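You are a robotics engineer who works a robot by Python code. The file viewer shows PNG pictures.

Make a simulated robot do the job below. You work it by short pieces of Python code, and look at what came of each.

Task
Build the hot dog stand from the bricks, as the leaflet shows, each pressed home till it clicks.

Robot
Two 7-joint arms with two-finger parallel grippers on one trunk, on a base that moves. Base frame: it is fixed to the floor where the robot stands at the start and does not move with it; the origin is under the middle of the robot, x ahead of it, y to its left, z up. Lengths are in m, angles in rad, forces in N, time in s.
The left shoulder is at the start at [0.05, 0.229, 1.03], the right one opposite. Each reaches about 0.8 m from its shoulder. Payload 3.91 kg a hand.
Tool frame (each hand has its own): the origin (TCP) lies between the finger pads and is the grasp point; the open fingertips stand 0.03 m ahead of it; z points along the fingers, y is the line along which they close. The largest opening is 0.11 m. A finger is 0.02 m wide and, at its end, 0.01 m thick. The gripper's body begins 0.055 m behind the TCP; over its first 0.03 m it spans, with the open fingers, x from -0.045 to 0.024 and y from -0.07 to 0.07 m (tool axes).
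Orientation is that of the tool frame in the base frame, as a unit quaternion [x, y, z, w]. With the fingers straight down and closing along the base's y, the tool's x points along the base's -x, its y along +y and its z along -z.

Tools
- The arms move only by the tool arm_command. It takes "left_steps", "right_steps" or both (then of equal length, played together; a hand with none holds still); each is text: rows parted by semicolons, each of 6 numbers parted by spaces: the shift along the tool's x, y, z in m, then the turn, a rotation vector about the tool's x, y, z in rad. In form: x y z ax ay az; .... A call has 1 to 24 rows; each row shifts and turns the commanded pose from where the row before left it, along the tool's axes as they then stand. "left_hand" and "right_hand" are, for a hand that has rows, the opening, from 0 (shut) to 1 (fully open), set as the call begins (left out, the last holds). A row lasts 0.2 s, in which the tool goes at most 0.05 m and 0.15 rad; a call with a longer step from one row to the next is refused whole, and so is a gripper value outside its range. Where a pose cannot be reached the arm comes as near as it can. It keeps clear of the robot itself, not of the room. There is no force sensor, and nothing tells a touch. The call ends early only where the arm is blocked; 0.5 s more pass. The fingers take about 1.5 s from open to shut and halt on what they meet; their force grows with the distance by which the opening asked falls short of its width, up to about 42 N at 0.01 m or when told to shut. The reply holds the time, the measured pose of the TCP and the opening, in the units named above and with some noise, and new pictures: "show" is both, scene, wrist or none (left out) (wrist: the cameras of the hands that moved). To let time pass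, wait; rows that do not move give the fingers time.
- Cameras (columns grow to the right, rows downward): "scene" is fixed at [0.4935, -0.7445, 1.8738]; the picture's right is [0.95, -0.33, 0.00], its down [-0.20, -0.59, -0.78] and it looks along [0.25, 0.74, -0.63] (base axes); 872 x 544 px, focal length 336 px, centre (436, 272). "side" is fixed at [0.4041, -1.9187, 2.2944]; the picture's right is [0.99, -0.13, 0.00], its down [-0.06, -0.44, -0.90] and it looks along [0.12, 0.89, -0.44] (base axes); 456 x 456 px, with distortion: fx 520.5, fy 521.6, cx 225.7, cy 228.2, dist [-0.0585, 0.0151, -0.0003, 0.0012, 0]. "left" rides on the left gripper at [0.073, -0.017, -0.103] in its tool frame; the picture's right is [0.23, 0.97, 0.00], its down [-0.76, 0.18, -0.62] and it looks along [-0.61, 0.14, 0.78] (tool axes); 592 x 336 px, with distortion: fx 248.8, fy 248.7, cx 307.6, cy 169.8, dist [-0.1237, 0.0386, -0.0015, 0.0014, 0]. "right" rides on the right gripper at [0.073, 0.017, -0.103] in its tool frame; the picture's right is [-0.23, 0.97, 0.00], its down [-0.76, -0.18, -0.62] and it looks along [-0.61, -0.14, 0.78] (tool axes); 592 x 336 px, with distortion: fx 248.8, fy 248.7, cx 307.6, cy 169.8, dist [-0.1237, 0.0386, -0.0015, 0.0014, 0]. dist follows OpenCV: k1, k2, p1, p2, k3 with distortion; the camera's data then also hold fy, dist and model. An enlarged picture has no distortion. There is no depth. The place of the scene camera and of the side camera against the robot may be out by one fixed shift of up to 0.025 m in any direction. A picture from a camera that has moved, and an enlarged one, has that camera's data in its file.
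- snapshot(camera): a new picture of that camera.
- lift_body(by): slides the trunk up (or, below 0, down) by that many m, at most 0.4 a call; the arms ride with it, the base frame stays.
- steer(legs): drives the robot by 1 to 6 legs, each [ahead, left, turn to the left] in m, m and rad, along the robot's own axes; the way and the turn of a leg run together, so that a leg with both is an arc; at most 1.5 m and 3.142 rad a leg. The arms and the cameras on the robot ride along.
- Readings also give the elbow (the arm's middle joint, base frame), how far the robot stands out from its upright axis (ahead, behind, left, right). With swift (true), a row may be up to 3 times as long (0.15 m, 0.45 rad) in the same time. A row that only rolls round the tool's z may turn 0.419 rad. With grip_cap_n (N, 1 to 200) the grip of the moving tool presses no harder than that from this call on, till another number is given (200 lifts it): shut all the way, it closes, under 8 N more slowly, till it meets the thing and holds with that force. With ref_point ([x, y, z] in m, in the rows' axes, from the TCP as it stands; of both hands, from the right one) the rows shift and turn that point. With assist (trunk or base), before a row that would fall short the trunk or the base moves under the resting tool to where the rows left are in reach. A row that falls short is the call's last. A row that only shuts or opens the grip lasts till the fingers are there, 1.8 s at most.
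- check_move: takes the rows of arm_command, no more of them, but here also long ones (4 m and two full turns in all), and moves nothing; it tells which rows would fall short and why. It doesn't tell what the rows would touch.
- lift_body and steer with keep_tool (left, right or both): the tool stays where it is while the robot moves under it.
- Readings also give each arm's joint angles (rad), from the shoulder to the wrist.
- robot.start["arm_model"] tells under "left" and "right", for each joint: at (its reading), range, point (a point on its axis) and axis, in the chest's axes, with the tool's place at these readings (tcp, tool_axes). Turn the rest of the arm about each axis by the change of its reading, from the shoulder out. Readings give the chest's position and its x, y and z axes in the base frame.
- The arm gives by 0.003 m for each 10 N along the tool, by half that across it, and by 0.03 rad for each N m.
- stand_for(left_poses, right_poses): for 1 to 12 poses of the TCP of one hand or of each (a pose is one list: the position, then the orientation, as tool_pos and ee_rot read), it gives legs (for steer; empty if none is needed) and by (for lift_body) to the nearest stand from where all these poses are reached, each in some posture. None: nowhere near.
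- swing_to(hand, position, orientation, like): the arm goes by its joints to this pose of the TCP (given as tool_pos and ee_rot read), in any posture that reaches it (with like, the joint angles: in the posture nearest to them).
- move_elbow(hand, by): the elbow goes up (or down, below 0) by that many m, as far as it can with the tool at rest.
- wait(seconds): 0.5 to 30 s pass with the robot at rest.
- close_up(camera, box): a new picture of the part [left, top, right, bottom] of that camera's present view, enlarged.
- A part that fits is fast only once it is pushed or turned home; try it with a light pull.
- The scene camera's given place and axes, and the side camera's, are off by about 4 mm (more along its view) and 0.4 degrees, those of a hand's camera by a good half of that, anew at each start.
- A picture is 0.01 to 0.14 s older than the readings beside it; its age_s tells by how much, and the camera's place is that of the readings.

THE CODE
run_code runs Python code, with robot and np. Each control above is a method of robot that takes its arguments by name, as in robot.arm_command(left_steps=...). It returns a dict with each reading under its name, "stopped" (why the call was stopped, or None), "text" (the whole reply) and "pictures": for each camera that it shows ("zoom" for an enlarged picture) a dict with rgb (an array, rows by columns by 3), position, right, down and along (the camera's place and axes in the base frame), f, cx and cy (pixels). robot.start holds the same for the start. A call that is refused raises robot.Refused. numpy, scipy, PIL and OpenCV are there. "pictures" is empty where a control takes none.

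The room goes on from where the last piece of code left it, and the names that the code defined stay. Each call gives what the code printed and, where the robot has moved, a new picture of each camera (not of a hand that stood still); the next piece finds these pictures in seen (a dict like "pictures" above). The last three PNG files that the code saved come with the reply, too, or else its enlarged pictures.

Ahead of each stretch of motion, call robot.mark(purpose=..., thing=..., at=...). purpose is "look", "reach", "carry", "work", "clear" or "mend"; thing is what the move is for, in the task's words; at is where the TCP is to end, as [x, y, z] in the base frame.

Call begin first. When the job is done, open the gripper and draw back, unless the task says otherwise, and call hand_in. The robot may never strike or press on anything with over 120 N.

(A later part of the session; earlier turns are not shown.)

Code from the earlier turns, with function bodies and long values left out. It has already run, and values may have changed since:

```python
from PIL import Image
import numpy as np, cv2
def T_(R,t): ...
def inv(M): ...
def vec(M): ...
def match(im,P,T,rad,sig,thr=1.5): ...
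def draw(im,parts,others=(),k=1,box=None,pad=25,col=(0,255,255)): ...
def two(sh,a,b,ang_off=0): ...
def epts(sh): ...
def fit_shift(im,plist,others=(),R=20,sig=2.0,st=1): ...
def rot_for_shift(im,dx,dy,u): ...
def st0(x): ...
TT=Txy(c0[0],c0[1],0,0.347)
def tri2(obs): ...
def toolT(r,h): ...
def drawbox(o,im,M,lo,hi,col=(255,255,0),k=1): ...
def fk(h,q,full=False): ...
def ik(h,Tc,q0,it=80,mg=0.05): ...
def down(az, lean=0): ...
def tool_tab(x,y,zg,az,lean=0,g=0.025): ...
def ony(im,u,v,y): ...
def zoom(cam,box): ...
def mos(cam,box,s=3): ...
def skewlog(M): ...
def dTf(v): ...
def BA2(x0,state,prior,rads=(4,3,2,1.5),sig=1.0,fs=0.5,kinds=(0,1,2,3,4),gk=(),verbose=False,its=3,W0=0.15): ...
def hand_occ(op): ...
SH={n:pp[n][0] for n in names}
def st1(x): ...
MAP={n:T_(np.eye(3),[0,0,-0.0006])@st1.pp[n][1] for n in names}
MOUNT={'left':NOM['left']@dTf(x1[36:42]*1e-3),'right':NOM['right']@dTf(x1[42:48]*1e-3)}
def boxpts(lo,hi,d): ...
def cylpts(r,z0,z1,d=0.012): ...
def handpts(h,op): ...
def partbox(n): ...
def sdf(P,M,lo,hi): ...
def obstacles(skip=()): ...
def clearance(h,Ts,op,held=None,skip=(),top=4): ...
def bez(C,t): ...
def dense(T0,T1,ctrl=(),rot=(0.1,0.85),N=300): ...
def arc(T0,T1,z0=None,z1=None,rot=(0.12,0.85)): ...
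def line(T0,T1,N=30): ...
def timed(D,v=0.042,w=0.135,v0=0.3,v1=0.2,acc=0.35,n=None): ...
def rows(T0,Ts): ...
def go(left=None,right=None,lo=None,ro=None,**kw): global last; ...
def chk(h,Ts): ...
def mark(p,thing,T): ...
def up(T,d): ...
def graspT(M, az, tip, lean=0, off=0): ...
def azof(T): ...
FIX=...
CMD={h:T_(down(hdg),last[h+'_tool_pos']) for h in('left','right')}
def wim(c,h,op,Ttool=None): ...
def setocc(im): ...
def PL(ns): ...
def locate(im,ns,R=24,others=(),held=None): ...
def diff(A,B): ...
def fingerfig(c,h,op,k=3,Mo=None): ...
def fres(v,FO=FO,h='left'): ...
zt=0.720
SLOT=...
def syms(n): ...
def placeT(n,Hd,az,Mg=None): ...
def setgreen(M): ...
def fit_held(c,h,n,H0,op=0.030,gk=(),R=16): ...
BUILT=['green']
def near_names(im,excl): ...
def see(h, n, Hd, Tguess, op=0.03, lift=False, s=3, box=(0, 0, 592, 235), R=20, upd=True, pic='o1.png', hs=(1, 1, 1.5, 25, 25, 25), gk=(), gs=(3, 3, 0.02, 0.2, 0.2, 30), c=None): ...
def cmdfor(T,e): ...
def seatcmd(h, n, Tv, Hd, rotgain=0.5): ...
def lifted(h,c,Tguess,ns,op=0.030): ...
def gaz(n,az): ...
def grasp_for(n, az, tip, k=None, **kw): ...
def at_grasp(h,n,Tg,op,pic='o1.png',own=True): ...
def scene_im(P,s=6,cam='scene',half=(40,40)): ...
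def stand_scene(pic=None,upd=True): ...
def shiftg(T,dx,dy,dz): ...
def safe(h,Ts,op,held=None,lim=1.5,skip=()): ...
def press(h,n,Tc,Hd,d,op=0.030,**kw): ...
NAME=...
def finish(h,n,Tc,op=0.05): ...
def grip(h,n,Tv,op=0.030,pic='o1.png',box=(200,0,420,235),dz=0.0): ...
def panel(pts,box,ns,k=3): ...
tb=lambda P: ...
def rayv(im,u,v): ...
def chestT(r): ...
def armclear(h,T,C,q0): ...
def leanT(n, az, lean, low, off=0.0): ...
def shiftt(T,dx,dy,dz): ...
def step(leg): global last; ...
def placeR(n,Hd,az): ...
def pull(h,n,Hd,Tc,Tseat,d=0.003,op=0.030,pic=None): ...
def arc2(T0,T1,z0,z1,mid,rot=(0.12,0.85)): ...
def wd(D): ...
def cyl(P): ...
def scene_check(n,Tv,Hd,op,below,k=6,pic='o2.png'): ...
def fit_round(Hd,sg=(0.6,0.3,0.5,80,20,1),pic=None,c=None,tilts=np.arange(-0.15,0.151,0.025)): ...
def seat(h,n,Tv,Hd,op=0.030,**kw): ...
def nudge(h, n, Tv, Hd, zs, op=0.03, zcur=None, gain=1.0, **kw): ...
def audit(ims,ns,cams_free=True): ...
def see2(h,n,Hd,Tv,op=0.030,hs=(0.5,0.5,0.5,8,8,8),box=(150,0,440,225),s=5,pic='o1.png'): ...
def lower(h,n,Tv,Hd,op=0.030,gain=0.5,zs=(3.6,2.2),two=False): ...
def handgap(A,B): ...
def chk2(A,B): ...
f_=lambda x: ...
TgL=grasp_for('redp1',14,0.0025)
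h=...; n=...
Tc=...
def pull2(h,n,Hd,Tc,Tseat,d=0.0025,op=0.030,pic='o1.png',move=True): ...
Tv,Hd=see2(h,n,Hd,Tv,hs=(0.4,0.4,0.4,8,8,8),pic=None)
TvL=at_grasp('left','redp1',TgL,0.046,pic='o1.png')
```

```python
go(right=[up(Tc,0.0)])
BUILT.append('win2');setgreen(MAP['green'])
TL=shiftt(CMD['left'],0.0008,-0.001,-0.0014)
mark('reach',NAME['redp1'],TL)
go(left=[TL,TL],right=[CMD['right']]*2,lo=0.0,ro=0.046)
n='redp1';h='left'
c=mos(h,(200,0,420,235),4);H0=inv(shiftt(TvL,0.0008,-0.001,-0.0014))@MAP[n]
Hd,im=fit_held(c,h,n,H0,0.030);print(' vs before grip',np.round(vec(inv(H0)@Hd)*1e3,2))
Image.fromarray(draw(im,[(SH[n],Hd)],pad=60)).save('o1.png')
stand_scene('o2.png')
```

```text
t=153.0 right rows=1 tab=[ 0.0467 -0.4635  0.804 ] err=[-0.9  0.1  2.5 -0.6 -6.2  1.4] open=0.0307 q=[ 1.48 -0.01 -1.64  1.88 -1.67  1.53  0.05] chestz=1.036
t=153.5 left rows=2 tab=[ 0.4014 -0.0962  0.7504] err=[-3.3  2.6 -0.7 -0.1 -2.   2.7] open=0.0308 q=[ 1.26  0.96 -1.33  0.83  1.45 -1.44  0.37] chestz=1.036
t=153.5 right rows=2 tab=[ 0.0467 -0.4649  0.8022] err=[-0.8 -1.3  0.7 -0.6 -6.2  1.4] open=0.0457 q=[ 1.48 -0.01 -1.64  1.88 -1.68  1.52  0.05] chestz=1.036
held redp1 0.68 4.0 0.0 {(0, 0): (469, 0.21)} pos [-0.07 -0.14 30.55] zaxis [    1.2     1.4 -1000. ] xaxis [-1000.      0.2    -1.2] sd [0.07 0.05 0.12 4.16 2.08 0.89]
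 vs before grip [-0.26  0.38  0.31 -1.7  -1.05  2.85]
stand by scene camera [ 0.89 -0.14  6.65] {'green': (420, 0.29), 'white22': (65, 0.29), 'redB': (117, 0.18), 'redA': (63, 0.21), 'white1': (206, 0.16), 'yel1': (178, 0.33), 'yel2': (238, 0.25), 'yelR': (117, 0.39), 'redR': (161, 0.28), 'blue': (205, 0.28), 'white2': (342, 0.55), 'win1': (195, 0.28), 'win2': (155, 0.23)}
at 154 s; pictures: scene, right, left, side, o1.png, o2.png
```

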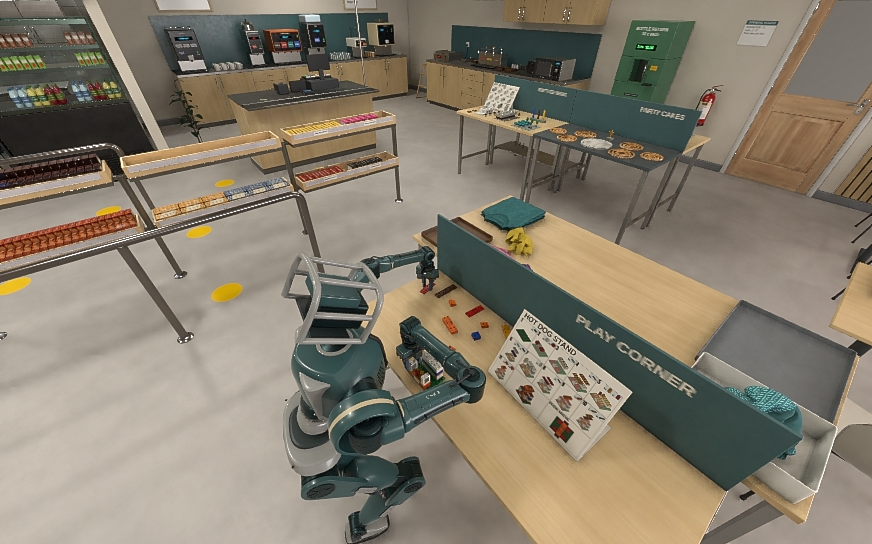

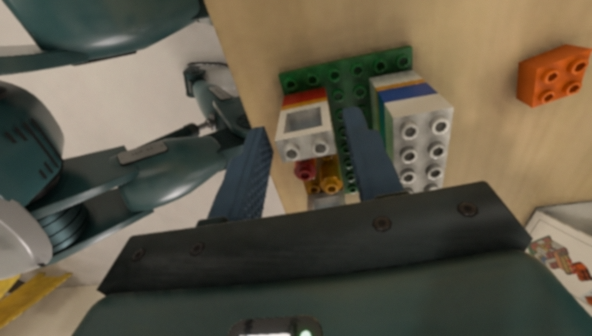

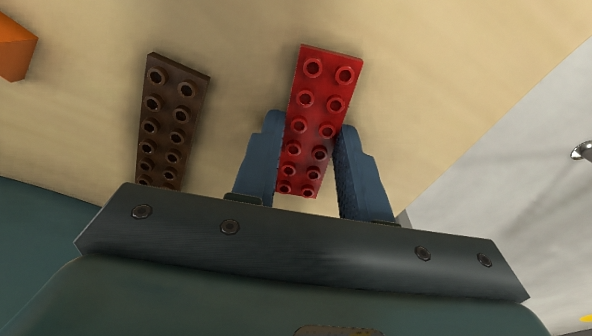

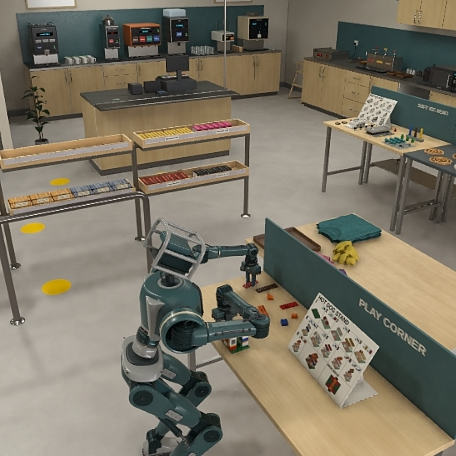

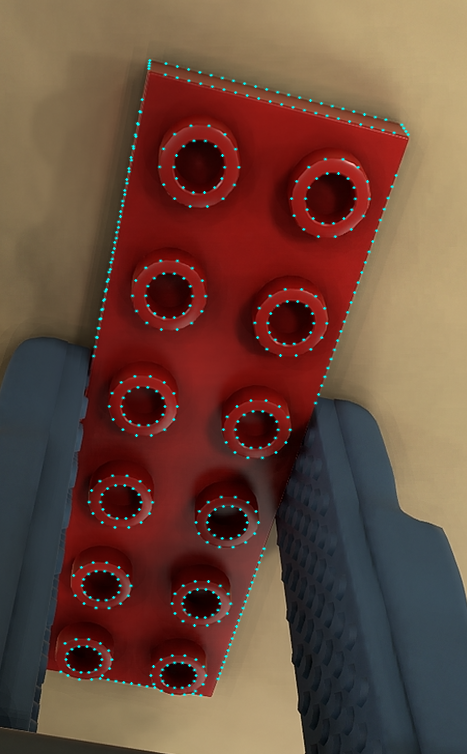

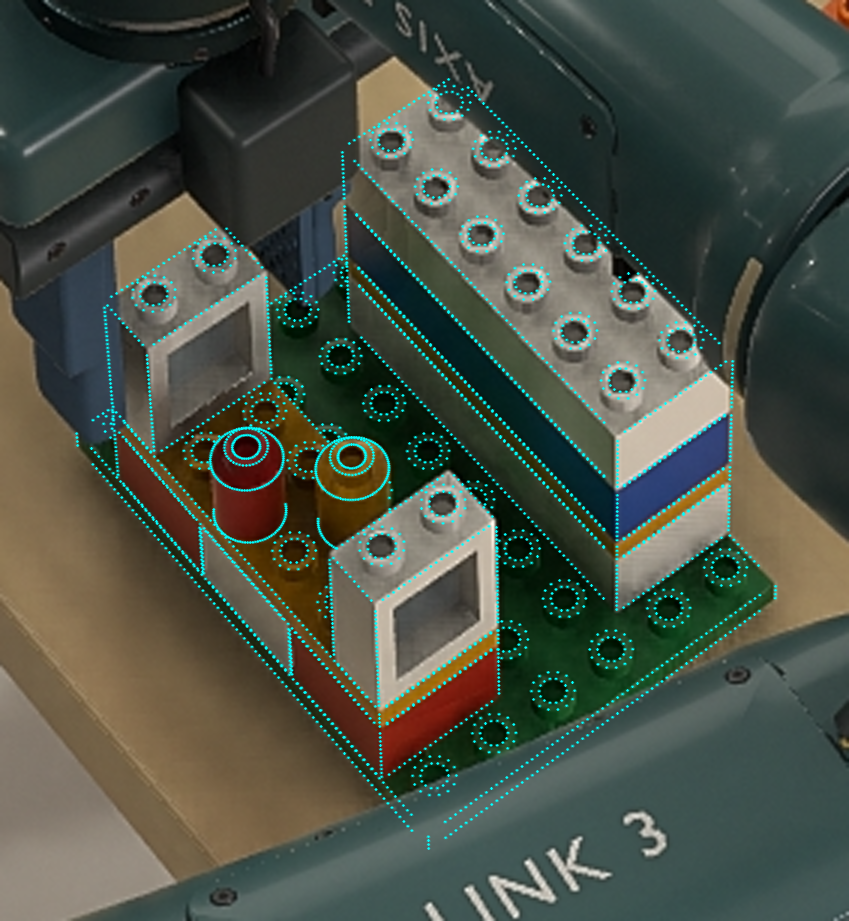

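```python
TR0=CMD['right']
def vertT(P,az):
    # fingers down, looking direction az (table frame)
    a=np.radians(az);x=-np.array([np.cos(a),np.sin(a),0]);z=np.array([0,0,-1.]);R_=np.c_[x,np.cross(z,x),z]
    return TT@T_(R_,np.array(P))
print(diff(vertT(tb(TR0[:3,3]),azof(TR0)),TR0))
Tpark=vertT([-0.01,-0.88,0.89],-60)
B0=dense(TR0,Tpark,[up(TR0,0.11)[:3,3]]*2,(0.3,0.95))
Tp=placeT(n,Hd,-90);print(tb(Tp[:3,3]),azof(Tp))
DL=arc(CMD['left'],up(Tp,0.008),0.86,0.92,(0.12,0.85))
A=timed(DL);B=timed(B0);print(len(A),len(B),np.round(wd(A),3))
print(clearance('left',A,0.031,held=(n,Hd)));print(clearance('right',B,0.046))
chk2(A,B)
```

```text
[ 0.    0.    0.   -4.57 -4.09 -0.01]
[ 0.1128 -0.5043  0.8209] -89.61781982692561
19 14 [0.573 0.565 0.547 0.526 0.502 0.478 0.454 0.43  0.408 0.389 0.373 0.36  0.351 0.346 0.344 0.344 0.344 0.344 0.344]
[(('held', 'white2'), (3.7, 18)), (('finger', 'white2'), (4.2, 18)), (('held', 'table'), (19.3, 0)), (('finger', 'table'), (19.9, 0))]
[(('finger', 'win2'), (5.9, 0)), (('finger', 'white2'), (16.0, 0)), (('finger', 'blue'), (22.3, 0)), (('finger', 'redR'), (23.3, 0))]
every row is in reach | hands apart 0.249
at 154 s; pictures: scene, side
```

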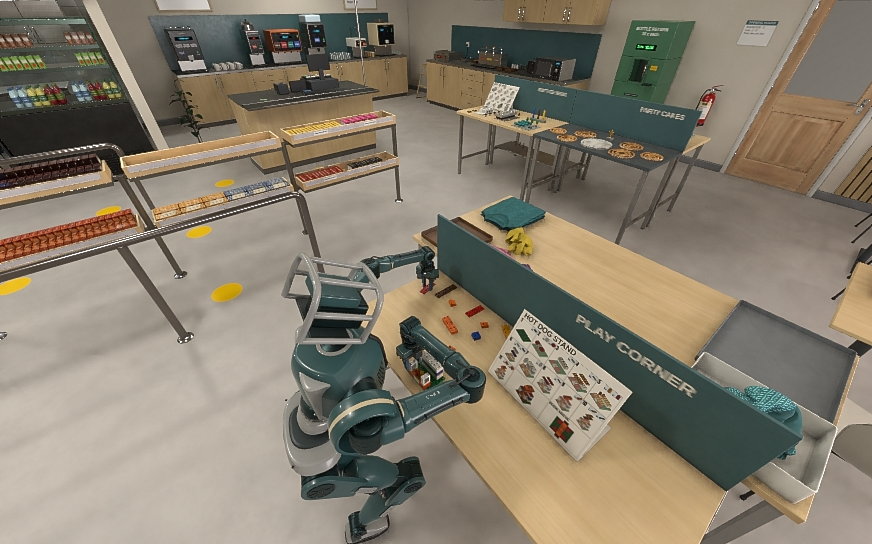

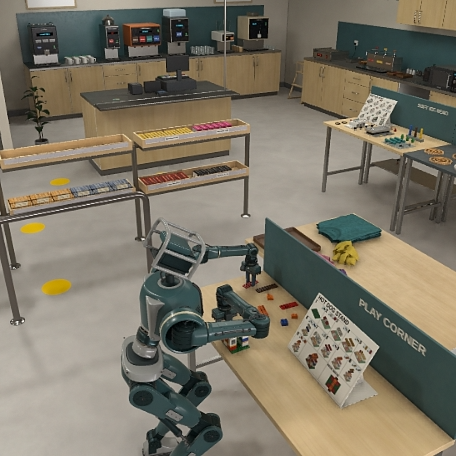

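```python
B=timed(B0,n=16);B=B+[B[-1]]*(len(A)-len(B))
if chk2(A,B):
    mark('carry',NAME[n],A[-1])
    go(left=A,right=B)
    Tv,Hd=see(h,n,Hd,up(Tp,0.008),pic=None)
    Tv,Hd=see2(h,n,Hd,Tv,hs=(0.3,0.3,0.3,5,5,5),pic='o1.png')
```

```text
every row is in reach | hands apart 0.249
t=158.3 left rows=19 tab=[ 0.1117 -0.5027  0.8278] err=[-1.1  1.7 -1.1 -2.3  3.   3.4] open=0.0307 q=[ 1.41  0.51 -1.46  2.07  1.46 -1.67  0.25] chestz=1.0355
t=158.3 right rows=19 tab=[-0.0102 -0.8808  0.8917] err=[-0.2 -0.8  1.7 -0.2  2.8 -2.1] open=0.0457 q=[ 1.44  1.42 -1.26  2.23 -1.47  1.73 -1.54] chestz=1.0355
see 0.63 -2.0 0.0 0.71 0.0 1.0 {'green': (384, 0.35), 'white22': (58, 0.24), 'redB': (66, 0.22), 'redA': (117, 0.34), 'white1': (155, 0.27), 'yel1': (130, 0.26), 'yel2': (313, 0.22), 'yelR': (160, 0.72), 'redR': (194, 0.24), 'blue': (132, 0.4), 'white2': (90, 0.5), 'win1': (210, 0.35), 'win2': (192, 0.49), 'redp1': (466, 0.21), 'orange22': (261, 0.24), 'blue22': (215, 0.33), 'yel3': (300, 0.4)}
 stand moved [ 0.16 -0.33  0.    0.05  0.04  0.98] sd [0.09 0.08 0.02 0.19 0.2  0.47] | vis-cmd [ 0.4   0.19  0.3  -0.33  5.04  5.62] vis-read [ 1.5  -1.5   1.44  1.99  2.02  2.24]
 slip in hand [ 0.08  0.    0.04  1.83 -0.58 -0.31] | PIECE-SEAT (table axes) [ 0.58  0.24  8.33 -0.94  3.25  4.34]
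 both cameras: slip [-0.03 -0.02 -0.04  0.26  0.87 -0.48] fit (478, 0.21) (204, 0.46) | PIECE-SEAT [ 0.7   0.24  8.07 -0.96  6.23  3.33]
at 158 s; pictures: scene, right, left, side, o1.png
```

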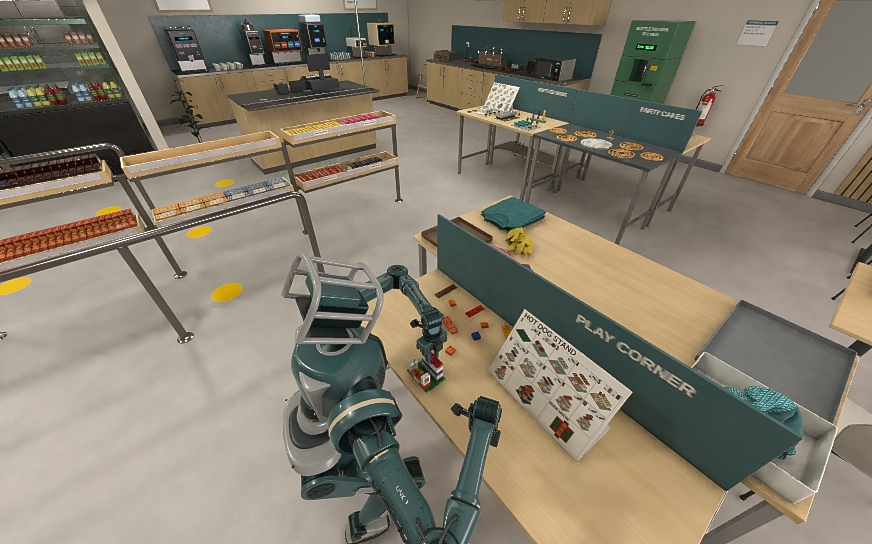

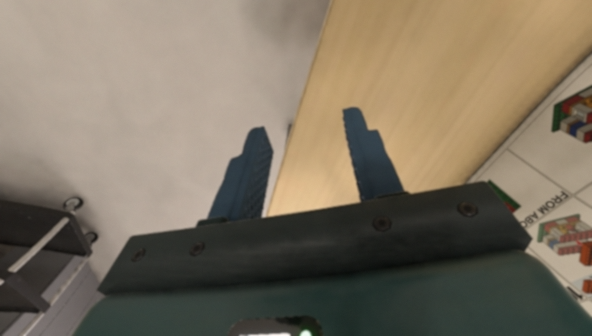

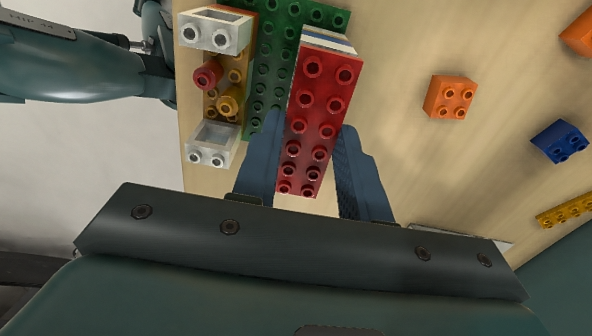

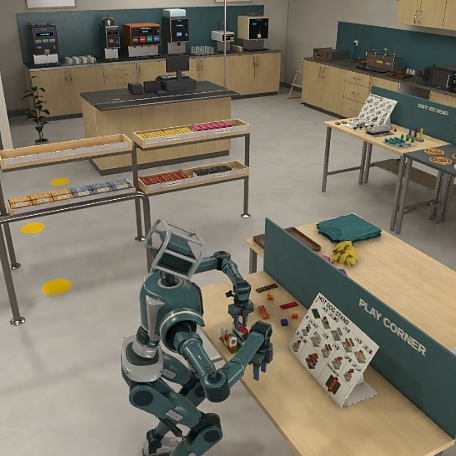

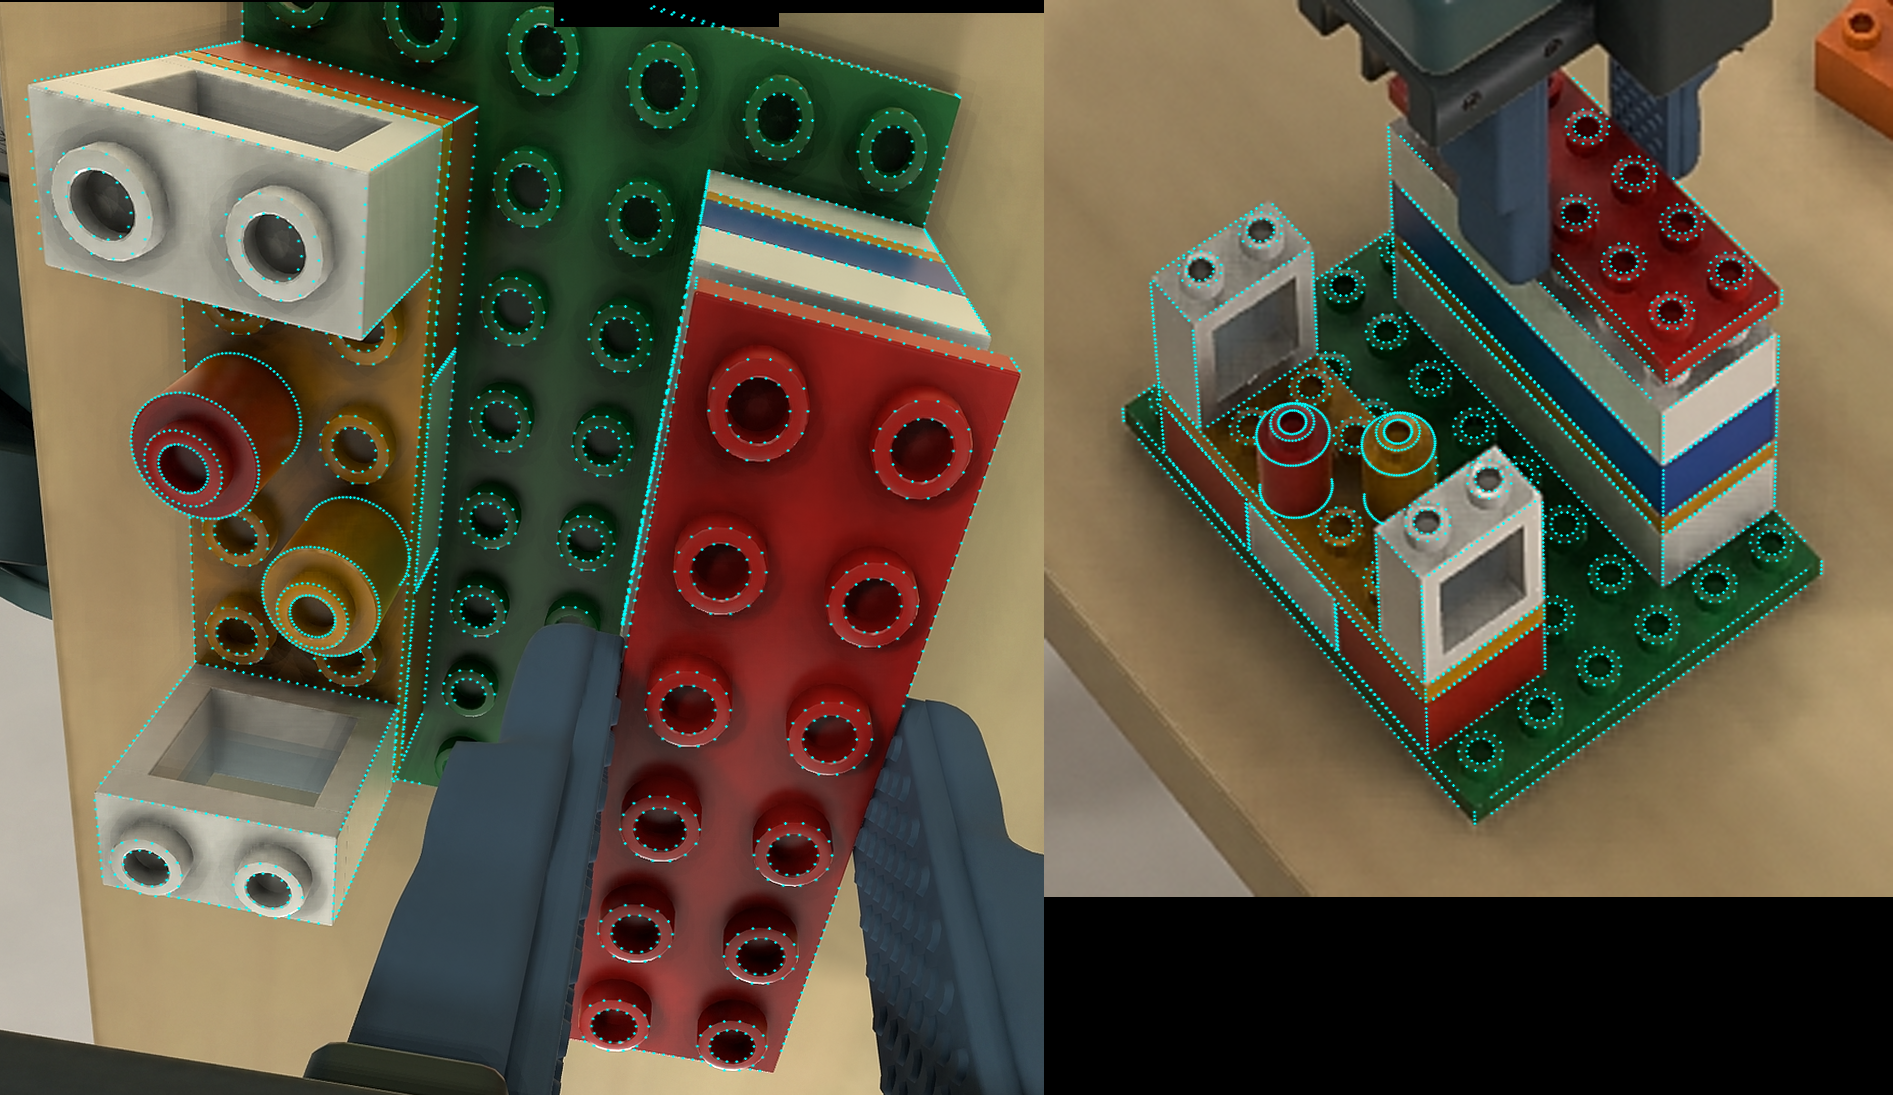

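```python
mark('work',NAME[n],Tp)
Tc,Tv,Hd=nudge(h,n,Tv,Hd,[6.5,5.2],gain=0.75,pic=None)
Tv,Hd=see2(h,n,Hd,Tv,hs=(0.3,0.3,0.3,5,5,5),pic=None)
if np.hypot(*see.e[:2])<0.6:
    Tc,Tv,Hd=lower(h,n,Tv,Hd,gain=0.6,zs=(3.6,2.3),two=True)
    Image.fromarray(robot.close_up(camera='scene',box=[400,345,460,395])['pictures']['zoom']['rgb']).save('o2.png')
```

```text
t=159.0 left rows=2 tab=[ 0.1112 -0.5029  0.8259] err=[-1.1  1.6 -0.2 -2.3  3.   5.4] open=0.0307 q=[ 1.4   0.51 -1.46  2.07  1.46 -1.66  0.25] chestz=1.0355
see 0.64 -2.0 0.0 0.71 0.0 0.0 {'green': (388, 0.4), 'white22': (55, 0.23), 'redB': (66, 0.27), 'redA': (117, 0.38), 'white1': (154, 0.27), 'yel1': (130, 0.25), 'yel2': (313, 0.24), 'yelR': (156, 0.75), 'redR': (198, 0.27), 'blue': (130, 0.35), 'white2': (90, 0.45), 'win1': (207, 0.35), 'win2': (189, 0.51), 'redp1': (466, 0.2), 'orange22': (260, 0.21), 'blue22': (211, 0.35), 'yel3': (272, 0.41)}
 stand moved [-0.04 -0.    0.    0.06  0.04 -0.26] sd [0.09 0.08 0.02 0.19 0.2  0.47] | vis-cmd [ 0.91  0.36  0.32 -0.36  4.73  7.04] vis-read [ 1.99 -1.26  0.49  1.96  1.7   1.66]
 slip in hand [ 0.04  0.02  0.03 -0.04 -0.77  0.51] | PIECE-SEAT (table axes) [ 0.58  0.19  5.47 -0.87  2.73  4.04]
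 both cameras: slip [-0.03 -0.02 -0.05  0.43  0.67 -0.48] fit (479, 0.22) (209, 0.38) | PIECE-SEAT [ 0.7   0.17  5.17 -0.89  5.66  2.94]
at 159 s; pictures: scene, left, side, 1744_zoom.png, 1745_zoom.png, 1746_zoom.png
```

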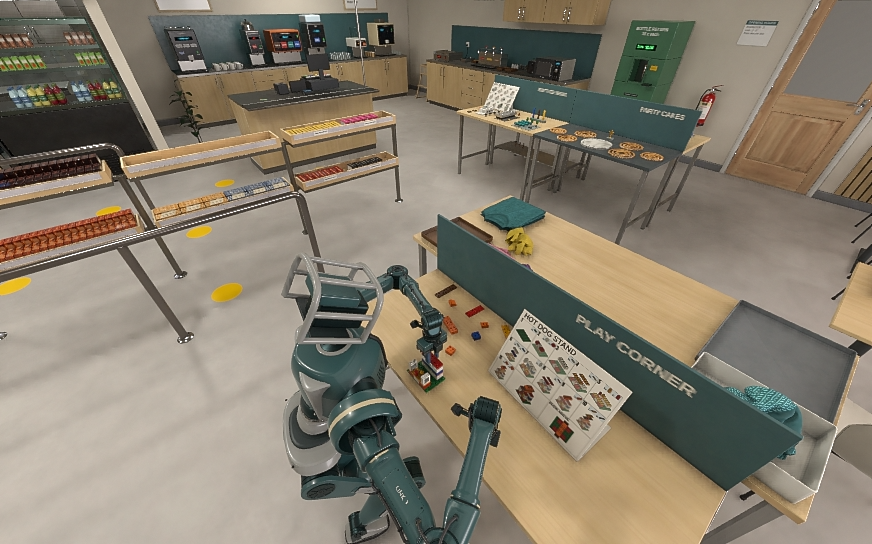

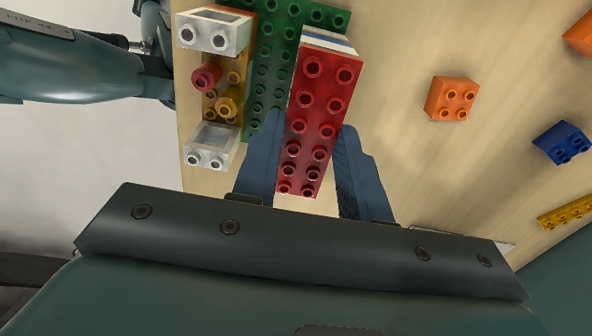

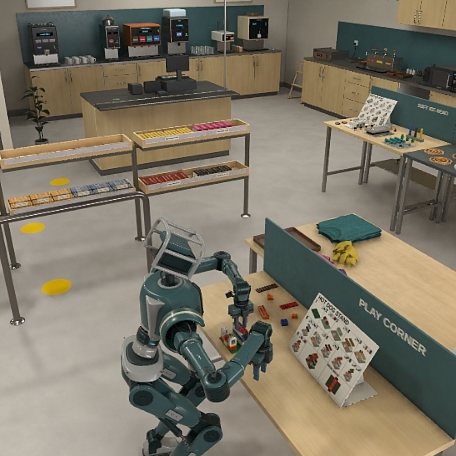

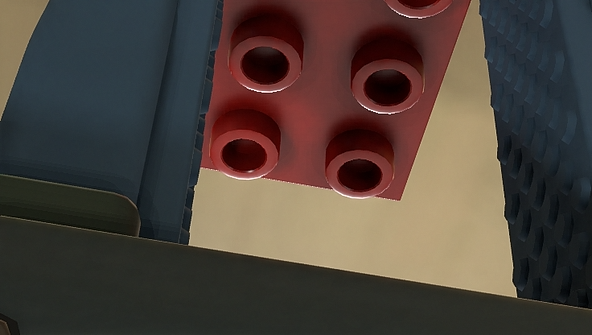

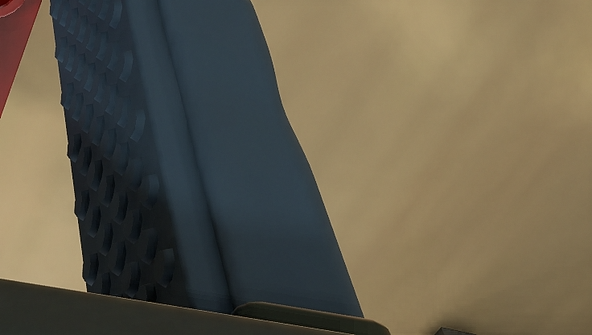

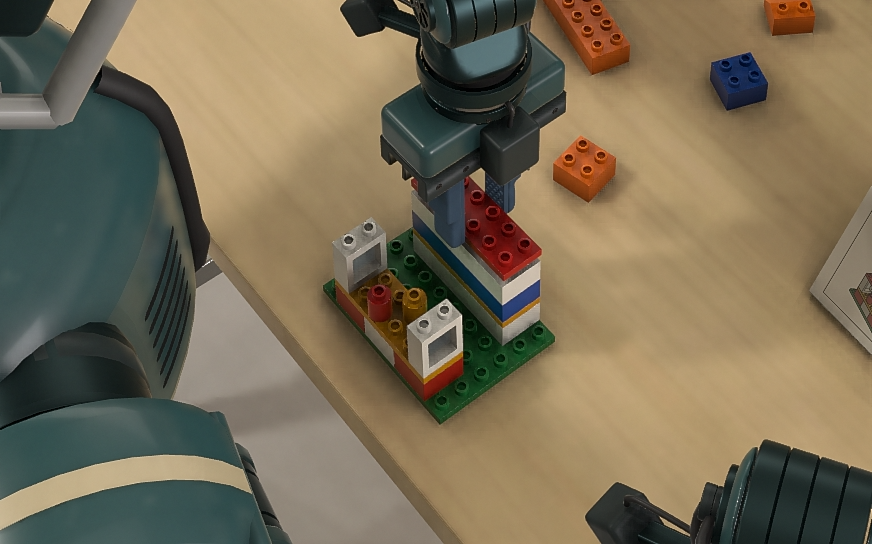

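```python
Tc,Tv,Hd=lower(h,n,Tv,Hd,gain=0.85,zs=(4.9,3.6,2.3),two=True)
Image.fromarray(robot.close_up(camera='scene',box=[400,345,460,395])['pictures']['zoom']['rgb']).save('o2.png')
```

```text
t=159.8 left rows=3 tab=[ 0.1111 -0.5043  0.8229] err=[-0.6  0.3 -0.3 -5.1  3.5  5.4] open=0.0307 q=[ 1.4   0.51 -1.47  2.07  1.45 -1.66  0.25] chestz=1.0355
see 0.63 2.0 0.0 0.71 0.0 0.0 {'green': (386, 0.37), 'white22': (56, 0.25), 'redB': (66, 0.28), 'redA': (117, 0.44), 'white1': (153, 0.28), 'yel1': (128, 0.46), 'yel2': (313, 0.21), 'yelR': (161, 0.7), 'redR': (200, 0.3), 'blue': (112, 0.6), 'white2': (97, 0.35), 'win1': (208, 0.4), 'win2': (191, 0.47), 'redp1': (465, 0.21), 'orange22': (259, 0.22), 'blue22': (172, 0.28), 'yel3': (241, 0.38)}
 stand moved [0.52 0.35 0.   0.   0.03 4.65] sd [0.09 0.08 0.02 0.19 0.2  0.47] | vis-cmd [ 1.13  0.06  1.33 -1.81  4.77  6.14] vis-read [ 1.71 -0.26  1.63  3.3   1.27  0.75]
 slip in hand [ 0.03  0.03  0.03 -0.02 -0.74  0.44] | PIECE-SEAT (table axes) [-0.15  0.06  3.6  -2.39  2.31 -1.55]
 both cameras: slip [-0.   -0.01  0.01 -0.09  0.29  0.15] fit (475, 0.22) (206, 0.53) | PIECE-SEAT [-0.16  0.05  3.44 -1.82  3.42 -1.95]
at 160 s; pictures: scene, side, o2.png
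```

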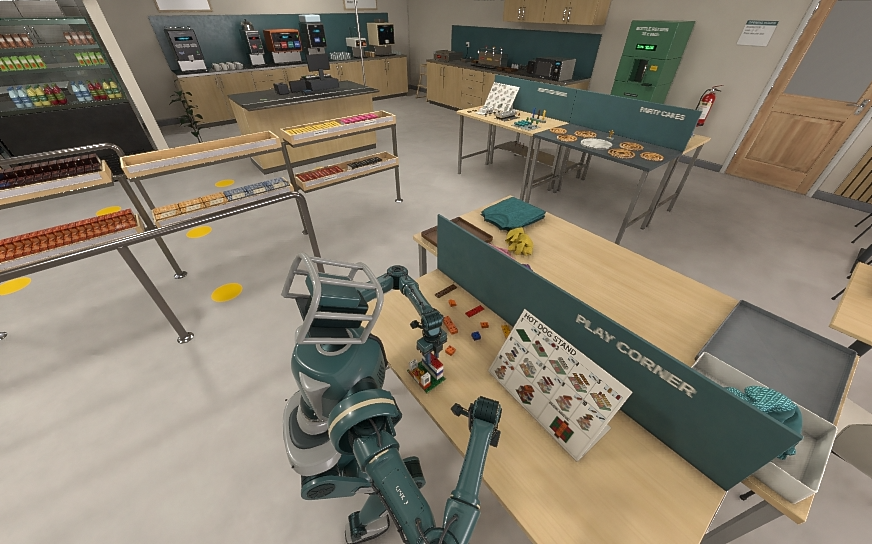

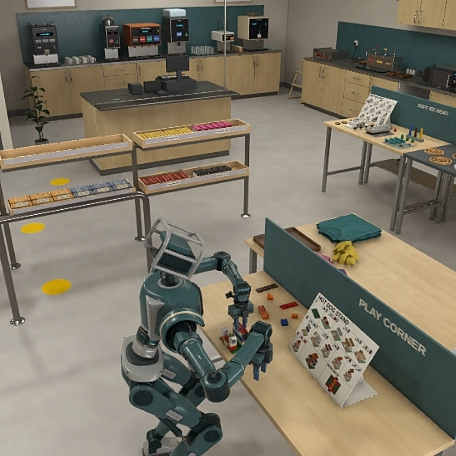

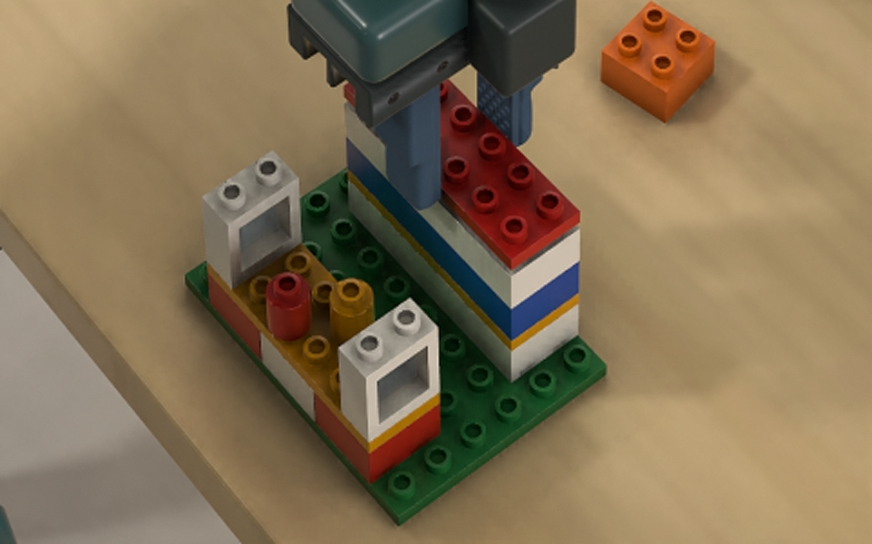

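```python
Tv,Hd=press(h,n,Tc,Hd,0.0145,pic=None)
Tv,Hd=see2(h,n,Hd,Tv,hs=(0.4,0.4,0.4,8,8,8),pic='o2.png')
if see.e[2]<0.3:
    Tseat=Tv.copy();e=pull2(h,n,Hd,Tc,Tseat,d=0.003);print(pull2.ok,pull2.rise)
```

```text
t=161.1 left rows=5 tab=[ 0.1111 -0.5034  0.8203] err=[-0.6  1.3 13.9 -6.6 -4.8  6.5] open=0.0308 q=[ 1.39  0.51 -1.47  2.07  1.43 -1.65  0.25] chestz=1.0358
see 0.61 -2.0 0.0 0.72 0.0 1.0 {'green': (405, 0.38), 'white22': (58, 0.22), 'redB': (66, 0.2), 'redA': (116, 0.4), 'white1': (126, 0.17), 'yel1': (63, 0.26), 'yel2': (306, 0.21), 'yelR': (163, 0.74), 'redR': (198, 0.28), 'blue': (58, 0.18), 'white2': (91, 0.25), 'win1': (211, 0.39), 'win2': (191, 0.5), 'redp1': (458, 0.22), 'orange22': (260, 0.25), 'blue22': (195, 0.34), 'yel3': (268, 0.43)}
 stand moved [0.14 0.05 0.   0.02 0.05 0.43] sd [0.09 0.08 0.02 0.19 0.2  0.47] | vis-cmd [ 0.94 -0.05 14.28 -5.75 -4.32  7.31] vis-read [ 1.5  -1.32  0.39  0.8   0.53  0.8 ]
 slip in hand [-0.    0.03  0.34 -1.31  1.34 -0.03] | PIECE-SEAT (table axes) [-0.12 -0.    0.07 -3.97 -5.37 -1.12]
 both cameras: slip [-0.08 -0.04  0.03 -0.59  2.15 -0.09] fit (475, 0.21) (193, 0.31) | PIECE-SEAT [-0.11  0.04 -0.05 -2.61 -3.23 -1.46]
t=162.3 left rows=4 tab=[ 0.1109 -0.5046  0.8234] err=[-0.8  0.1 -0.5  0.5  2.6  5.4] open=0.0307 q=[ 1.39  0.51 -1.46  2.08  1.44 -1.66  0.25] chestz=1.0359
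PULL: stand shift in picture 0.65 0.0 0.0 [ 0.05 -0.01 -0.09 -0.71  0.07 -0.05] piece-seat [-0.13  0.05  0.08 -4.01 -3.53 -1.38] slip [ 0.05  0.03  0.01 -0.43 -1.33  0.03] {(0, 0): (403, 0.37), (0, 1): (55, 0.23), (0, 2): (66, 0.24), (0, 3): (116, 0.43), (0, 4): (129, 0.16), (0, 5): (65, 0.27), (0, 6): (306, 0.19), (0, 7): (163, 0.68), (0, 8): (199, 0.3), (0, 9): (57, 0.17), (0, 10): (91, 0.26), (0, 11): (208, 0.44), (0, 12): (177, 0.43), (0, 13): (463, 0.22)}
lift [ 0.5749 -0.0005] {(0, 0): (249, 0.39), (0, 1): (158, 0.32), (0, 2): (259, 0.4)} hand vs seated [-0.58  0.55  2.19  7.07  5.54 -0.12] vis-cmd [ 0.46  0.49 -1.18  0.51  2.74  6.95]
True 2.1865444766897557
at 162 s; pictures: scene, side, o2.png, o1.png
```

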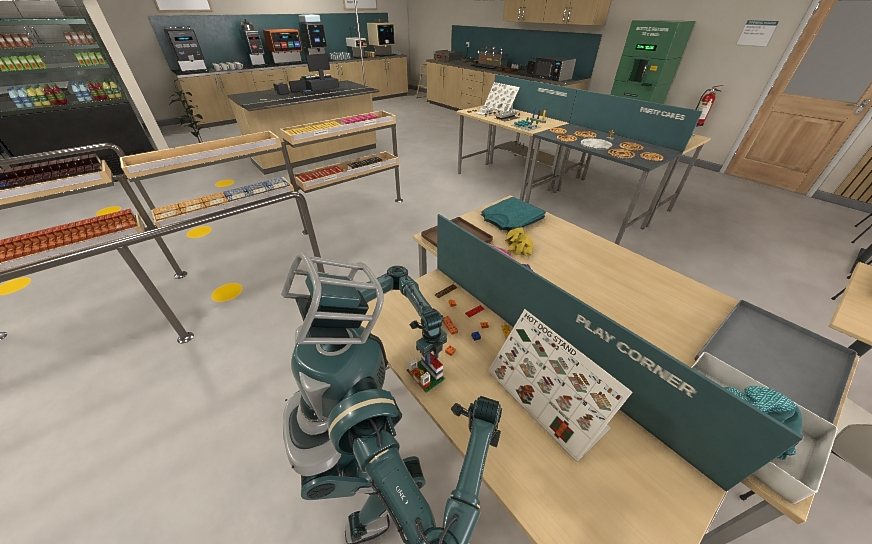

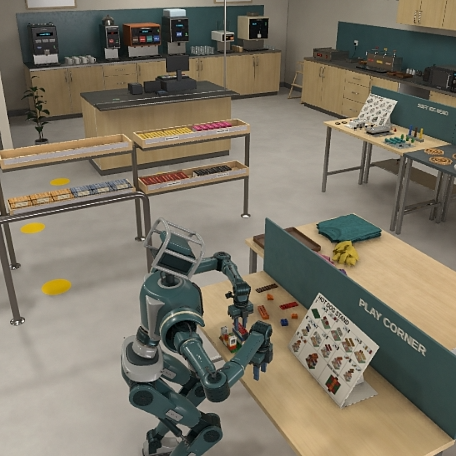

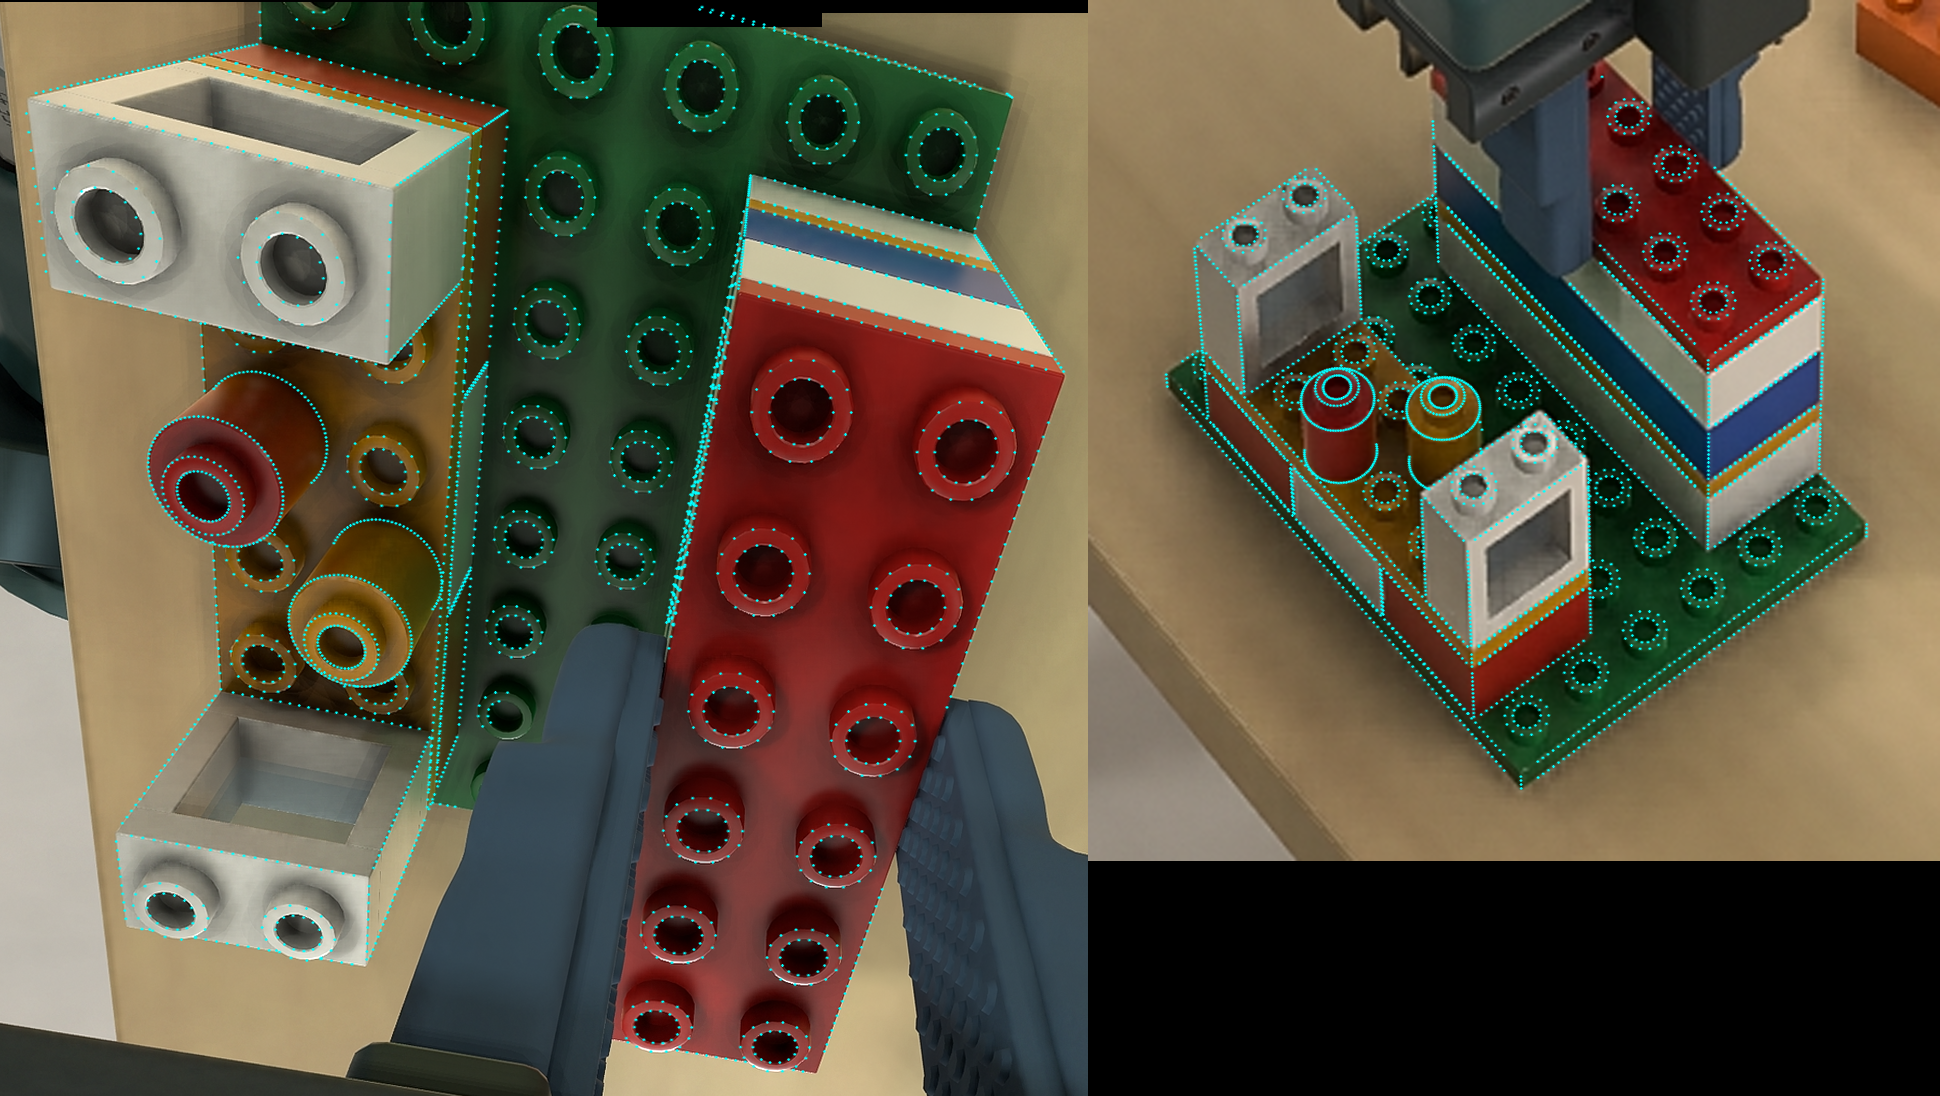

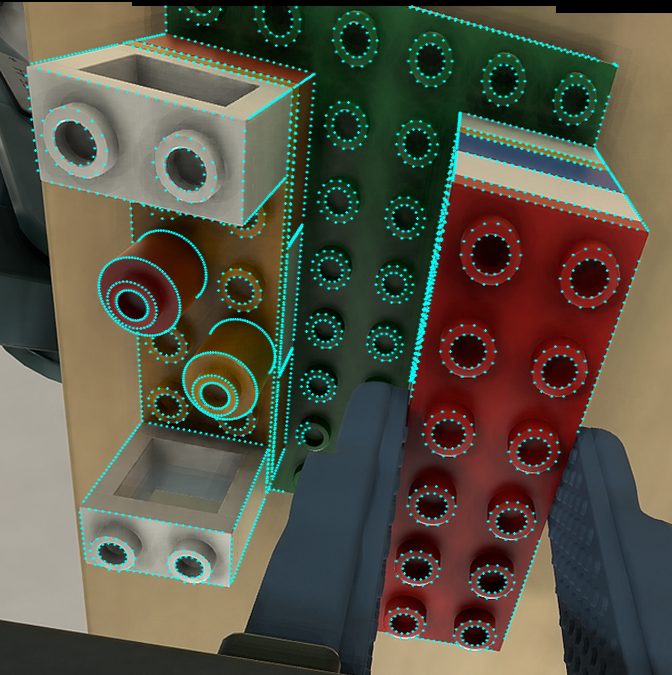

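```python
finish(h,n,Tc,op=0.05)
r=robot.close_up(camera='side',box=[100,300,256,456]);Image.fromarray(r['pictures']['zoom']['rgb']).resize((900,900)).save('o1.png')
r=robot.close_up(camera='scene',box=[250,300,520,544]);Image.fromarray(r['pictures']['zoom']['rgb']).save('o2.png')
print(FIX.keys());print({k:(np.round(tb(v[0][:3,3]),3),np.round(v[1],3),np.round(v[2],3)) for k,v in FIX.items()})
print(robot.start['text'][:1500])
```

```text
t=162.9 left rows=1 tab=[ 0.1103 -0.5027  0.8215] err=[-1.4  2.   0.6 -2.3  3.   5.4] open=0.0307 q=[ 1.39  0.51 -1.47  2.08  1.44 -1.66  0.25] chestz=1.036
t=163.7 left rows=1 tab=[ 0.1104 -0.5027  0.8217] err=[-1.3  1.9  0.8  0.5  2.6  1. ] open=0.0493 q=[ 1.39  0.51 -1.47  2.08  1.44 -1.66  0.25] chestz=1.036
dict_keys(['table', 'divider', 'leaflet', 'flap', 'strut'])
{'table': (array([0., 0., 0.]), array([ 0.  , -1.5 ,  0.69]), array([0.55, 0.  , 0.72])), 'divider': (array([ 0.546, -0.66 ,  0.   ]), array([ 0.  , -0.8 ,  0.72]), array([0.03 , 0.665, 1.075])), 'leaflet': (array([ 0.286, -0.645,  0.72 ]), array([-0.003, -0.425,  0.   ]), array([0.008, 0.002, 0.305])), 'flap': (array([ 0.286, -0.646,  0.72 ]), array([ 0.  , -0.42,  0.  ]), array([0.189, 0.   , 0.003])), 'strut': (array([ 0.286, -0.646,  0.72 ]), array([ 0.08, -0.32,  0.  ]), array([ 0.17, -0.1 ,  0.2 ]))}
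time: 0.0
left_tool_pos: [0.435, 0.2203, 0.9812]
left_ee_rot: [0.0, 1.0, 0.0, 0.0]
left_opening: 0.1098
left_joint angles: [1.581, 0.806, -1.126, 1.801, 1.689, -2.011, 1.023]
left_elbow: [0.2787, 0.4378, 1.0423]
right_tool_pos: [0.3814, -0.1674, 0.9628]
right_ee_rot: [0.0, 1.0, 0.0, 0.0]
right_opening: 0.1101
right_joint angles: [1.494, 0.733, -1.058, 2.019, -1.414, 2.011, -1.833]
right_elbow: [0.2939, -0.4252, 1.0212]
trunk travel left (down, up): [-0.25, 0.253]
robot x, y, heading: [-0.0015, -0.0003, 0.001]
stands out: [0.482, 0.295, 0.512, 0.493]
chest position: [-0.0004, -0.0001, 1.0316]
chest axes: [[1.0, 0.0, 0.0], [0.0, 1.0, 0.0], [0.0, 0.0, 1.0]]
at 164 s; pictures: scene, left, side, o1.png, o2.png
```

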